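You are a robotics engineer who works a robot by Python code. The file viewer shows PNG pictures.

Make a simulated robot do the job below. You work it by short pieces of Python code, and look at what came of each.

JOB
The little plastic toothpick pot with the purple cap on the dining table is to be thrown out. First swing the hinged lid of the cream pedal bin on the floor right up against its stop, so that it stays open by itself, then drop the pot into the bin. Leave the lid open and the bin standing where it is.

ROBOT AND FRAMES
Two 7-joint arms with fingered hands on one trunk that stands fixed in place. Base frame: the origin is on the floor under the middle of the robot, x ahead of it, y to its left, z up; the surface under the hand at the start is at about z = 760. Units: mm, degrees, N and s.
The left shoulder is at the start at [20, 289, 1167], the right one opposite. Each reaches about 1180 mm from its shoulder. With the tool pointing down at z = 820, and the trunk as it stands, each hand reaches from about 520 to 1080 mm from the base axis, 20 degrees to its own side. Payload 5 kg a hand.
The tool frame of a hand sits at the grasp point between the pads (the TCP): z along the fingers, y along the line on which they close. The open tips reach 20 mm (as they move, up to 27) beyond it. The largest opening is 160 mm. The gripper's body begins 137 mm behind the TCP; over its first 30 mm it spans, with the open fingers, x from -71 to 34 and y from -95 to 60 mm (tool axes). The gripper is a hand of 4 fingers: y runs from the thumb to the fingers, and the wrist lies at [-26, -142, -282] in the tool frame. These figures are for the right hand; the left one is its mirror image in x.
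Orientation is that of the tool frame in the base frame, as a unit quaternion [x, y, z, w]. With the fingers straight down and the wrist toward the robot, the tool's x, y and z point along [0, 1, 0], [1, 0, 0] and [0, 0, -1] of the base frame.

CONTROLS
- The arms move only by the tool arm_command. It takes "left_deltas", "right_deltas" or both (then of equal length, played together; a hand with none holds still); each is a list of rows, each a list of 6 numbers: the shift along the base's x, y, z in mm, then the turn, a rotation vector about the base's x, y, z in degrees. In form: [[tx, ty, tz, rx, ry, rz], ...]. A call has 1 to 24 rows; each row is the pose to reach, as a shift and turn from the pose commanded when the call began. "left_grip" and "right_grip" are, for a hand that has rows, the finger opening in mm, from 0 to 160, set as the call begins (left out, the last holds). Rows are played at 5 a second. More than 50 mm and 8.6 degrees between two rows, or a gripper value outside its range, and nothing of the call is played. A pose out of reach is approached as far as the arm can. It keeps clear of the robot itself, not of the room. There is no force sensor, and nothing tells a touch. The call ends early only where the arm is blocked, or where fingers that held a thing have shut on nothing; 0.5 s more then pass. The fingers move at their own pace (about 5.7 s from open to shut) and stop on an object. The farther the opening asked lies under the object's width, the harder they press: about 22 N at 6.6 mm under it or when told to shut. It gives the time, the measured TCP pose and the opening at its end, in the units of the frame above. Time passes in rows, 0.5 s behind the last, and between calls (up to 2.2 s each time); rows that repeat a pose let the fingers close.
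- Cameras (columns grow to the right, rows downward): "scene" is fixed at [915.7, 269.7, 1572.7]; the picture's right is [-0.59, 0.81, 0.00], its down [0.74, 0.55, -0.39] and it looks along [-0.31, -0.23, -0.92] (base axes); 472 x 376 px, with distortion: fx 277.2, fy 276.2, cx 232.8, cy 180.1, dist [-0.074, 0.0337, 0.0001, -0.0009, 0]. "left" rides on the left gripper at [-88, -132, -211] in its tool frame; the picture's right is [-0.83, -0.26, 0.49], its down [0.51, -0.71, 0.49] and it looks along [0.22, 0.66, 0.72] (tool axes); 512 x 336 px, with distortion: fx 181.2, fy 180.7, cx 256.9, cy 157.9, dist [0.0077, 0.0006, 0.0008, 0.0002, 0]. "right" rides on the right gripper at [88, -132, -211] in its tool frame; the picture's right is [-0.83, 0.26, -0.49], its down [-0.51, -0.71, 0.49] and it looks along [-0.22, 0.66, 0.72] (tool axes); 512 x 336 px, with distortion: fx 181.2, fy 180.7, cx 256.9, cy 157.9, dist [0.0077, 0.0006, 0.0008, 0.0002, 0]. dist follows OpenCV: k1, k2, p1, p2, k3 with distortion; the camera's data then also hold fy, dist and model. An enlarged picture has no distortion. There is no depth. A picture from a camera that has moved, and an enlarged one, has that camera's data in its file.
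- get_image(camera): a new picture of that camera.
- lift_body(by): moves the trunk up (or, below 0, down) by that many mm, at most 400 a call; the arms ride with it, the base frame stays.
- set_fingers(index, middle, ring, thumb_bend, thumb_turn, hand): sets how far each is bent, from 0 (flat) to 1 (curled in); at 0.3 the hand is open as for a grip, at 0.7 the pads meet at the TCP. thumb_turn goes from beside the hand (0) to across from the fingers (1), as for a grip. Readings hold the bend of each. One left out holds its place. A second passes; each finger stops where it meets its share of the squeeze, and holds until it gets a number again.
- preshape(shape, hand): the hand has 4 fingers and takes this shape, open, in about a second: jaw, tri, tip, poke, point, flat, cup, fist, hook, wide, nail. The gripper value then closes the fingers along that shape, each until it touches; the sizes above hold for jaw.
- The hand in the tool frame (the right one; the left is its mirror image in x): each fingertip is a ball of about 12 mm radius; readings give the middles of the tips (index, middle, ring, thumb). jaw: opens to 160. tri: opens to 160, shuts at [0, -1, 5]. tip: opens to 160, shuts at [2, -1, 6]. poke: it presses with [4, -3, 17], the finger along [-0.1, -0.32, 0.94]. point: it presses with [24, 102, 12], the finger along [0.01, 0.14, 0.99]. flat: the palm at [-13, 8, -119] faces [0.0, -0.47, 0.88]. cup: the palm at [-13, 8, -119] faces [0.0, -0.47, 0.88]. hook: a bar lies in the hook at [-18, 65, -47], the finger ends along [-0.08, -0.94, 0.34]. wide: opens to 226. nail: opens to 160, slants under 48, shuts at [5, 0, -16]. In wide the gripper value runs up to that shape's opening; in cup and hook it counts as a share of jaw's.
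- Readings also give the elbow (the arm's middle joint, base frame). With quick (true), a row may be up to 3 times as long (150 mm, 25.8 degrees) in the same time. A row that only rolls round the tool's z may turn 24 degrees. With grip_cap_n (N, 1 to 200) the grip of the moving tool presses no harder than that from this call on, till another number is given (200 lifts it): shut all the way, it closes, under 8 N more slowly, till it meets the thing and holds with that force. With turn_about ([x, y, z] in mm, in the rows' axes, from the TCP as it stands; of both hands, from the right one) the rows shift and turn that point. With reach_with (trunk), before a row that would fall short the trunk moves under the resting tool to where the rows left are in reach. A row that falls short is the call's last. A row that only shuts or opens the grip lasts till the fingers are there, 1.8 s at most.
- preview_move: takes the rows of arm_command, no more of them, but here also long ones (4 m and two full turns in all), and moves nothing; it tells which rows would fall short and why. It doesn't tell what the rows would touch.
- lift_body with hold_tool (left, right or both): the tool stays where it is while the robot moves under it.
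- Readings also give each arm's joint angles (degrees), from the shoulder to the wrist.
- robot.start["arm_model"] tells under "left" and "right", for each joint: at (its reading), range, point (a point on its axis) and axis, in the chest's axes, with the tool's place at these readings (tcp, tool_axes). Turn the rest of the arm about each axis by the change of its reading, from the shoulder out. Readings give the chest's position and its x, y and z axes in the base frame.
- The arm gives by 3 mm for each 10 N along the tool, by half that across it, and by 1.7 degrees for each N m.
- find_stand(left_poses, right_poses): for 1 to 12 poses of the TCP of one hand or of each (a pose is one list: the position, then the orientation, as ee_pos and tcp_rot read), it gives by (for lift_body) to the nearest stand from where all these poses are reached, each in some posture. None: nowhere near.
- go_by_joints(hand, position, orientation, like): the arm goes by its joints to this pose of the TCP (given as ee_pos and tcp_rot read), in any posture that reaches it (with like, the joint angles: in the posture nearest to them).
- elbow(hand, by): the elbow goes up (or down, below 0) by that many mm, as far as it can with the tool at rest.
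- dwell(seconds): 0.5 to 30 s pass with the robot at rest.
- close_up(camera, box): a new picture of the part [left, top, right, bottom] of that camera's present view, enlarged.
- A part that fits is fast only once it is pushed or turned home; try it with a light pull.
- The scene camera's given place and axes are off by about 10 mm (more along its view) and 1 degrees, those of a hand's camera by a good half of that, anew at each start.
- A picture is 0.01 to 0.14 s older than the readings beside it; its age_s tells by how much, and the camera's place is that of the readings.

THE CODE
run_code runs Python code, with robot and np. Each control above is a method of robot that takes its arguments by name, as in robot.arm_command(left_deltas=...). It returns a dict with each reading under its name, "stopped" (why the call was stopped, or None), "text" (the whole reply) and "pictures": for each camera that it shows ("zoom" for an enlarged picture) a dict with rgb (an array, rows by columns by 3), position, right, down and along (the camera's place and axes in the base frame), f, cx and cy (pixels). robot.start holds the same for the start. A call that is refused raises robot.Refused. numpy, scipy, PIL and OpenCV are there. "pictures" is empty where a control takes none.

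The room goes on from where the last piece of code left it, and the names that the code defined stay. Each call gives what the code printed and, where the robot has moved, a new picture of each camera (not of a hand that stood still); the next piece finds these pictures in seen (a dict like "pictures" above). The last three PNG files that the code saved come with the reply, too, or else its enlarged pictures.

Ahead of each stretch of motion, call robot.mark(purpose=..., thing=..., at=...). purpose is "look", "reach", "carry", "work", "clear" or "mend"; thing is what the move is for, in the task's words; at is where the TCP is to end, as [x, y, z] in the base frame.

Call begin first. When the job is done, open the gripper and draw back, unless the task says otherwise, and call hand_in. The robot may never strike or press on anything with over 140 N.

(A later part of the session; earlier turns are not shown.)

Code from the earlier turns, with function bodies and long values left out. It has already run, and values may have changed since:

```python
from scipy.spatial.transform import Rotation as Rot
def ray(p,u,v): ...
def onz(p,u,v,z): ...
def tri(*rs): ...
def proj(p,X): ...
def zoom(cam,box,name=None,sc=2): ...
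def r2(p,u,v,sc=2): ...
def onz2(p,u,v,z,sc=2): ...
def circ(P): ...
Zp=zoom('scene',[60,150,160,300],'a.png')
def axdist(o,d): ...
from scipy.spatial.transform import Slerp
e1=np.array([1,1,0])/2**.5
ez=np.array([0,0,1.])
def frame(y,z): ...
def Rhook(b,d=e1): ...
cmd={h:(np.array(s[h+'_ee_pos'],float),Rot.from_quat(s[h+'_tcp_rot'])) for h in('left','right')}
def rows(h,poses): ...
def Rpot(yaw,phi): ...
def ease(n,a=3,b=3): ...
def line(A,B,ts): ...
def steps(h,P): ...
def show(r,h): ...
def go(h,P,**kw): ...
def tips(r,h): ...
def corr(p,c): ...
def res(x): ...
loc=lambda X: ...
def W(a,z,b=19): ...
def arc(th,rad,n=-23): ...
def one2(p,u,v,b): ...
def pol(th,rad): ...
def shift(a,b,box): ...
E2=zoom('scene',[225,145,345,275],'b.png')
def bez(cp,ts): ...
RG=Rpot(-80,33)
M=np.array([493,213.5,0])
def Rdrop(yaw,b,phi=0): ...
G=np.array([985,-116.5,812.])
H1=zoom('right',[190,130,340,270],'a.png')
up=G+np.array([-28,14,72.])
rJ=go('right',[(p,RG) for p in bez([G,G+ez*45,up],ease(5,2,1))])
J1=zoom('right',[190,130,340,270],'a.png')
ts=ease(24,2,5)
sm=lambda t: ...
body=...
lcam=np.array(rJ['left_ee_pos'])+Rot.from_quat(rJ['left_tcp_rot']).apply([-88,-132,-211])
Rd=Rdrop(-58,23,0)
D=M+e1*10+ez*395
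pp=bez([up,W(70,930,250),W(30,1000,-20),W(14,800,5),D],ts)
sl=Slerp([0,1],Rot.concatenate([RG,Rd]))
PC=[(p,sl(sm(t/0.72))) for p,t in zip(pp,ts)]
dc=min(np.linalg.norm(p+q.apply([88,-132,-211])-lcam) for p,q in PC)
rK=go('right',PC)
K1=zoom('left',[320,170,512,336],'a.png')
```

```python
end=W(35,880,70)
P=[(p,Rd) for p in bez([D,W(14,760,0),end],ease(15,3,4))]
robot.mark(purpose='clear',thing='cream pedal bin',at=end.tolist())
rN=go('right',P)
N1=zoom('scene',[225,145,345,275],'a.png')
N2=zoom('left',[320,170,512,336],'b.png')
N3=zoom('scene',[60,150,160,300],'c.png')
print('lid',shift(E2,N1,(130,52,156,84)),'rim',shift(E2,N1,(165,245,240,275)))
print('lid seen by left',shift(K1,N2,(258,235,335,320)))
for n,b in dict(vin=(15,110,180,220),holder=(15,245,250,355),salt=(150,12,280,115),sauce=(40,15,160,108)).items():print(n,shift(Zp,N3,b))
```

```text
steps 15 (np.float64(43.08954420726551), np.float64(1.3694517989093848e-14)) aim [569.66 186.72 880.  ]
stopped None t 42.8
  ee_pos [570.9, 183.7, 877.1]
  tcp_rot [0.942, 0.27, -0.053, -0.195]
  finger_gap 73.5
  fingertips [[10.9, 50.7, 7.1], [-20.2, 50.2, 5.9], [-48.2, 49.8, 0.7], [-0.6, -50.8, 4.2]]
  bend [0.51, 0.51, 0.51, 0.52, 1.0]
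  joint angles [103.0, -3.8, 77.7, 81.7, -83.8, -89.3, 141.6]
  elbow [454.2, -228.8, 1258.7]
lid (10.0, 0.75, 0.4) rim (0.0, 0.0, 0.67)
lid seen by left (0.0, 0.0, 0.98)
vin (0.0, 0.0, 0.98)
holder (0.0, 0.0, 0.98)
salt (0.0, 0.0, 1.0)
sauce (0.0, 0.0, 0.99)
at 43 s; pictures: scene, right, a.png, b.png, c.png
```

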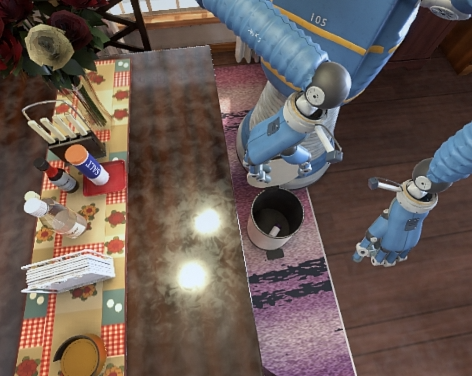

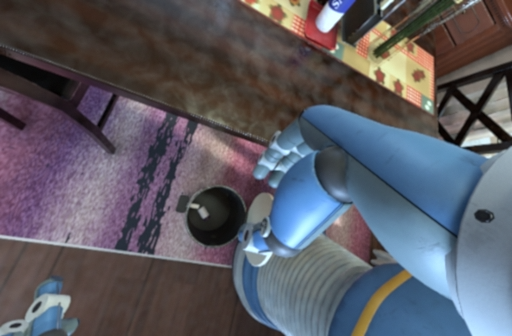

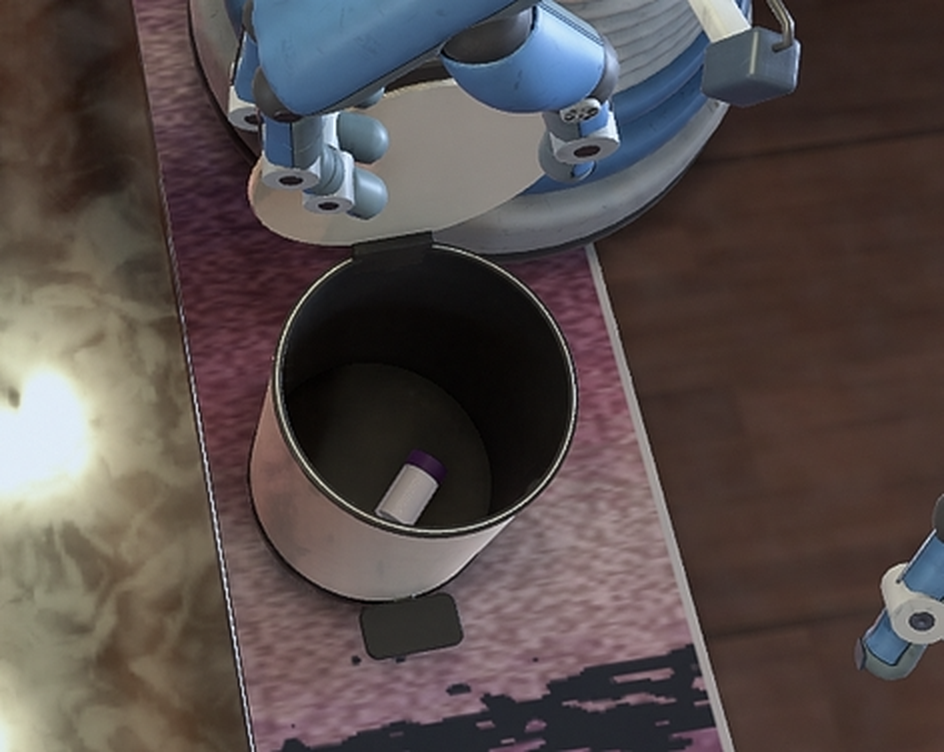

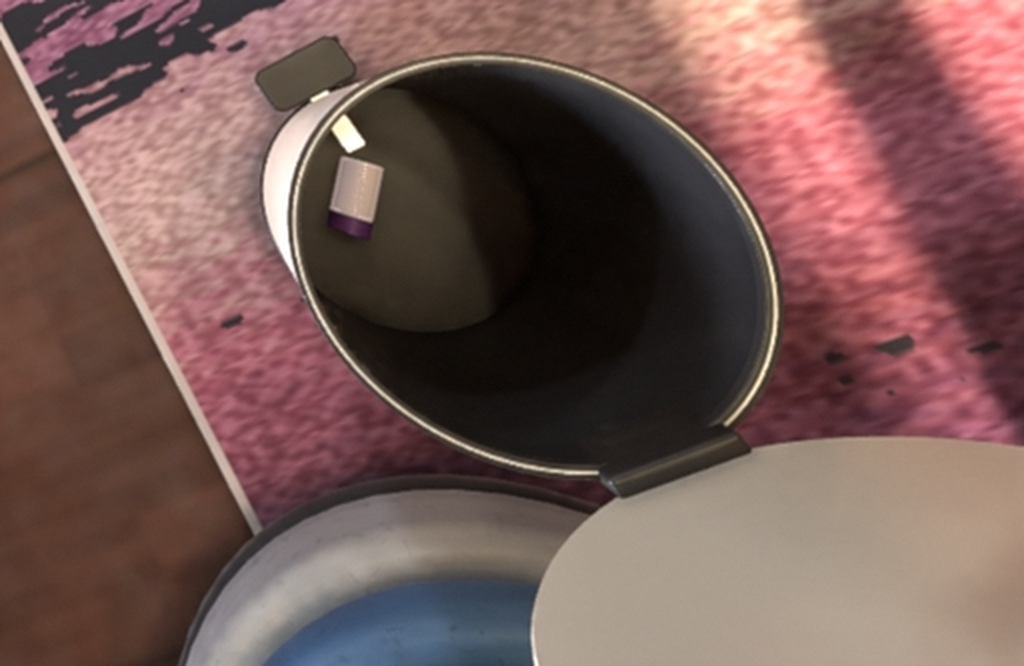

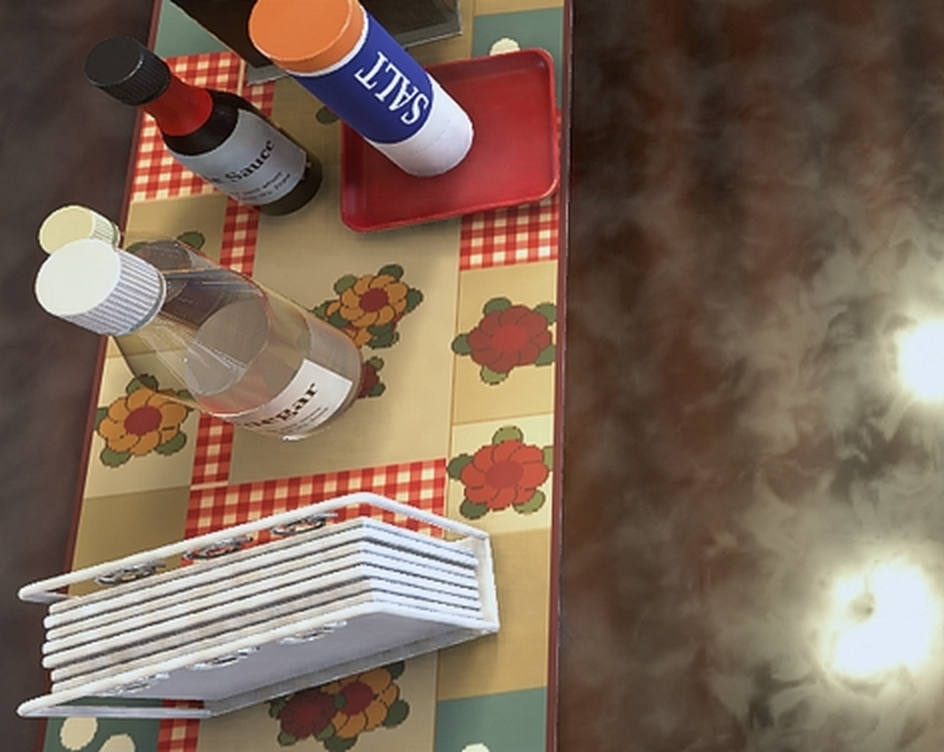

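Request:
hand_in()

```text
Handed in.
```

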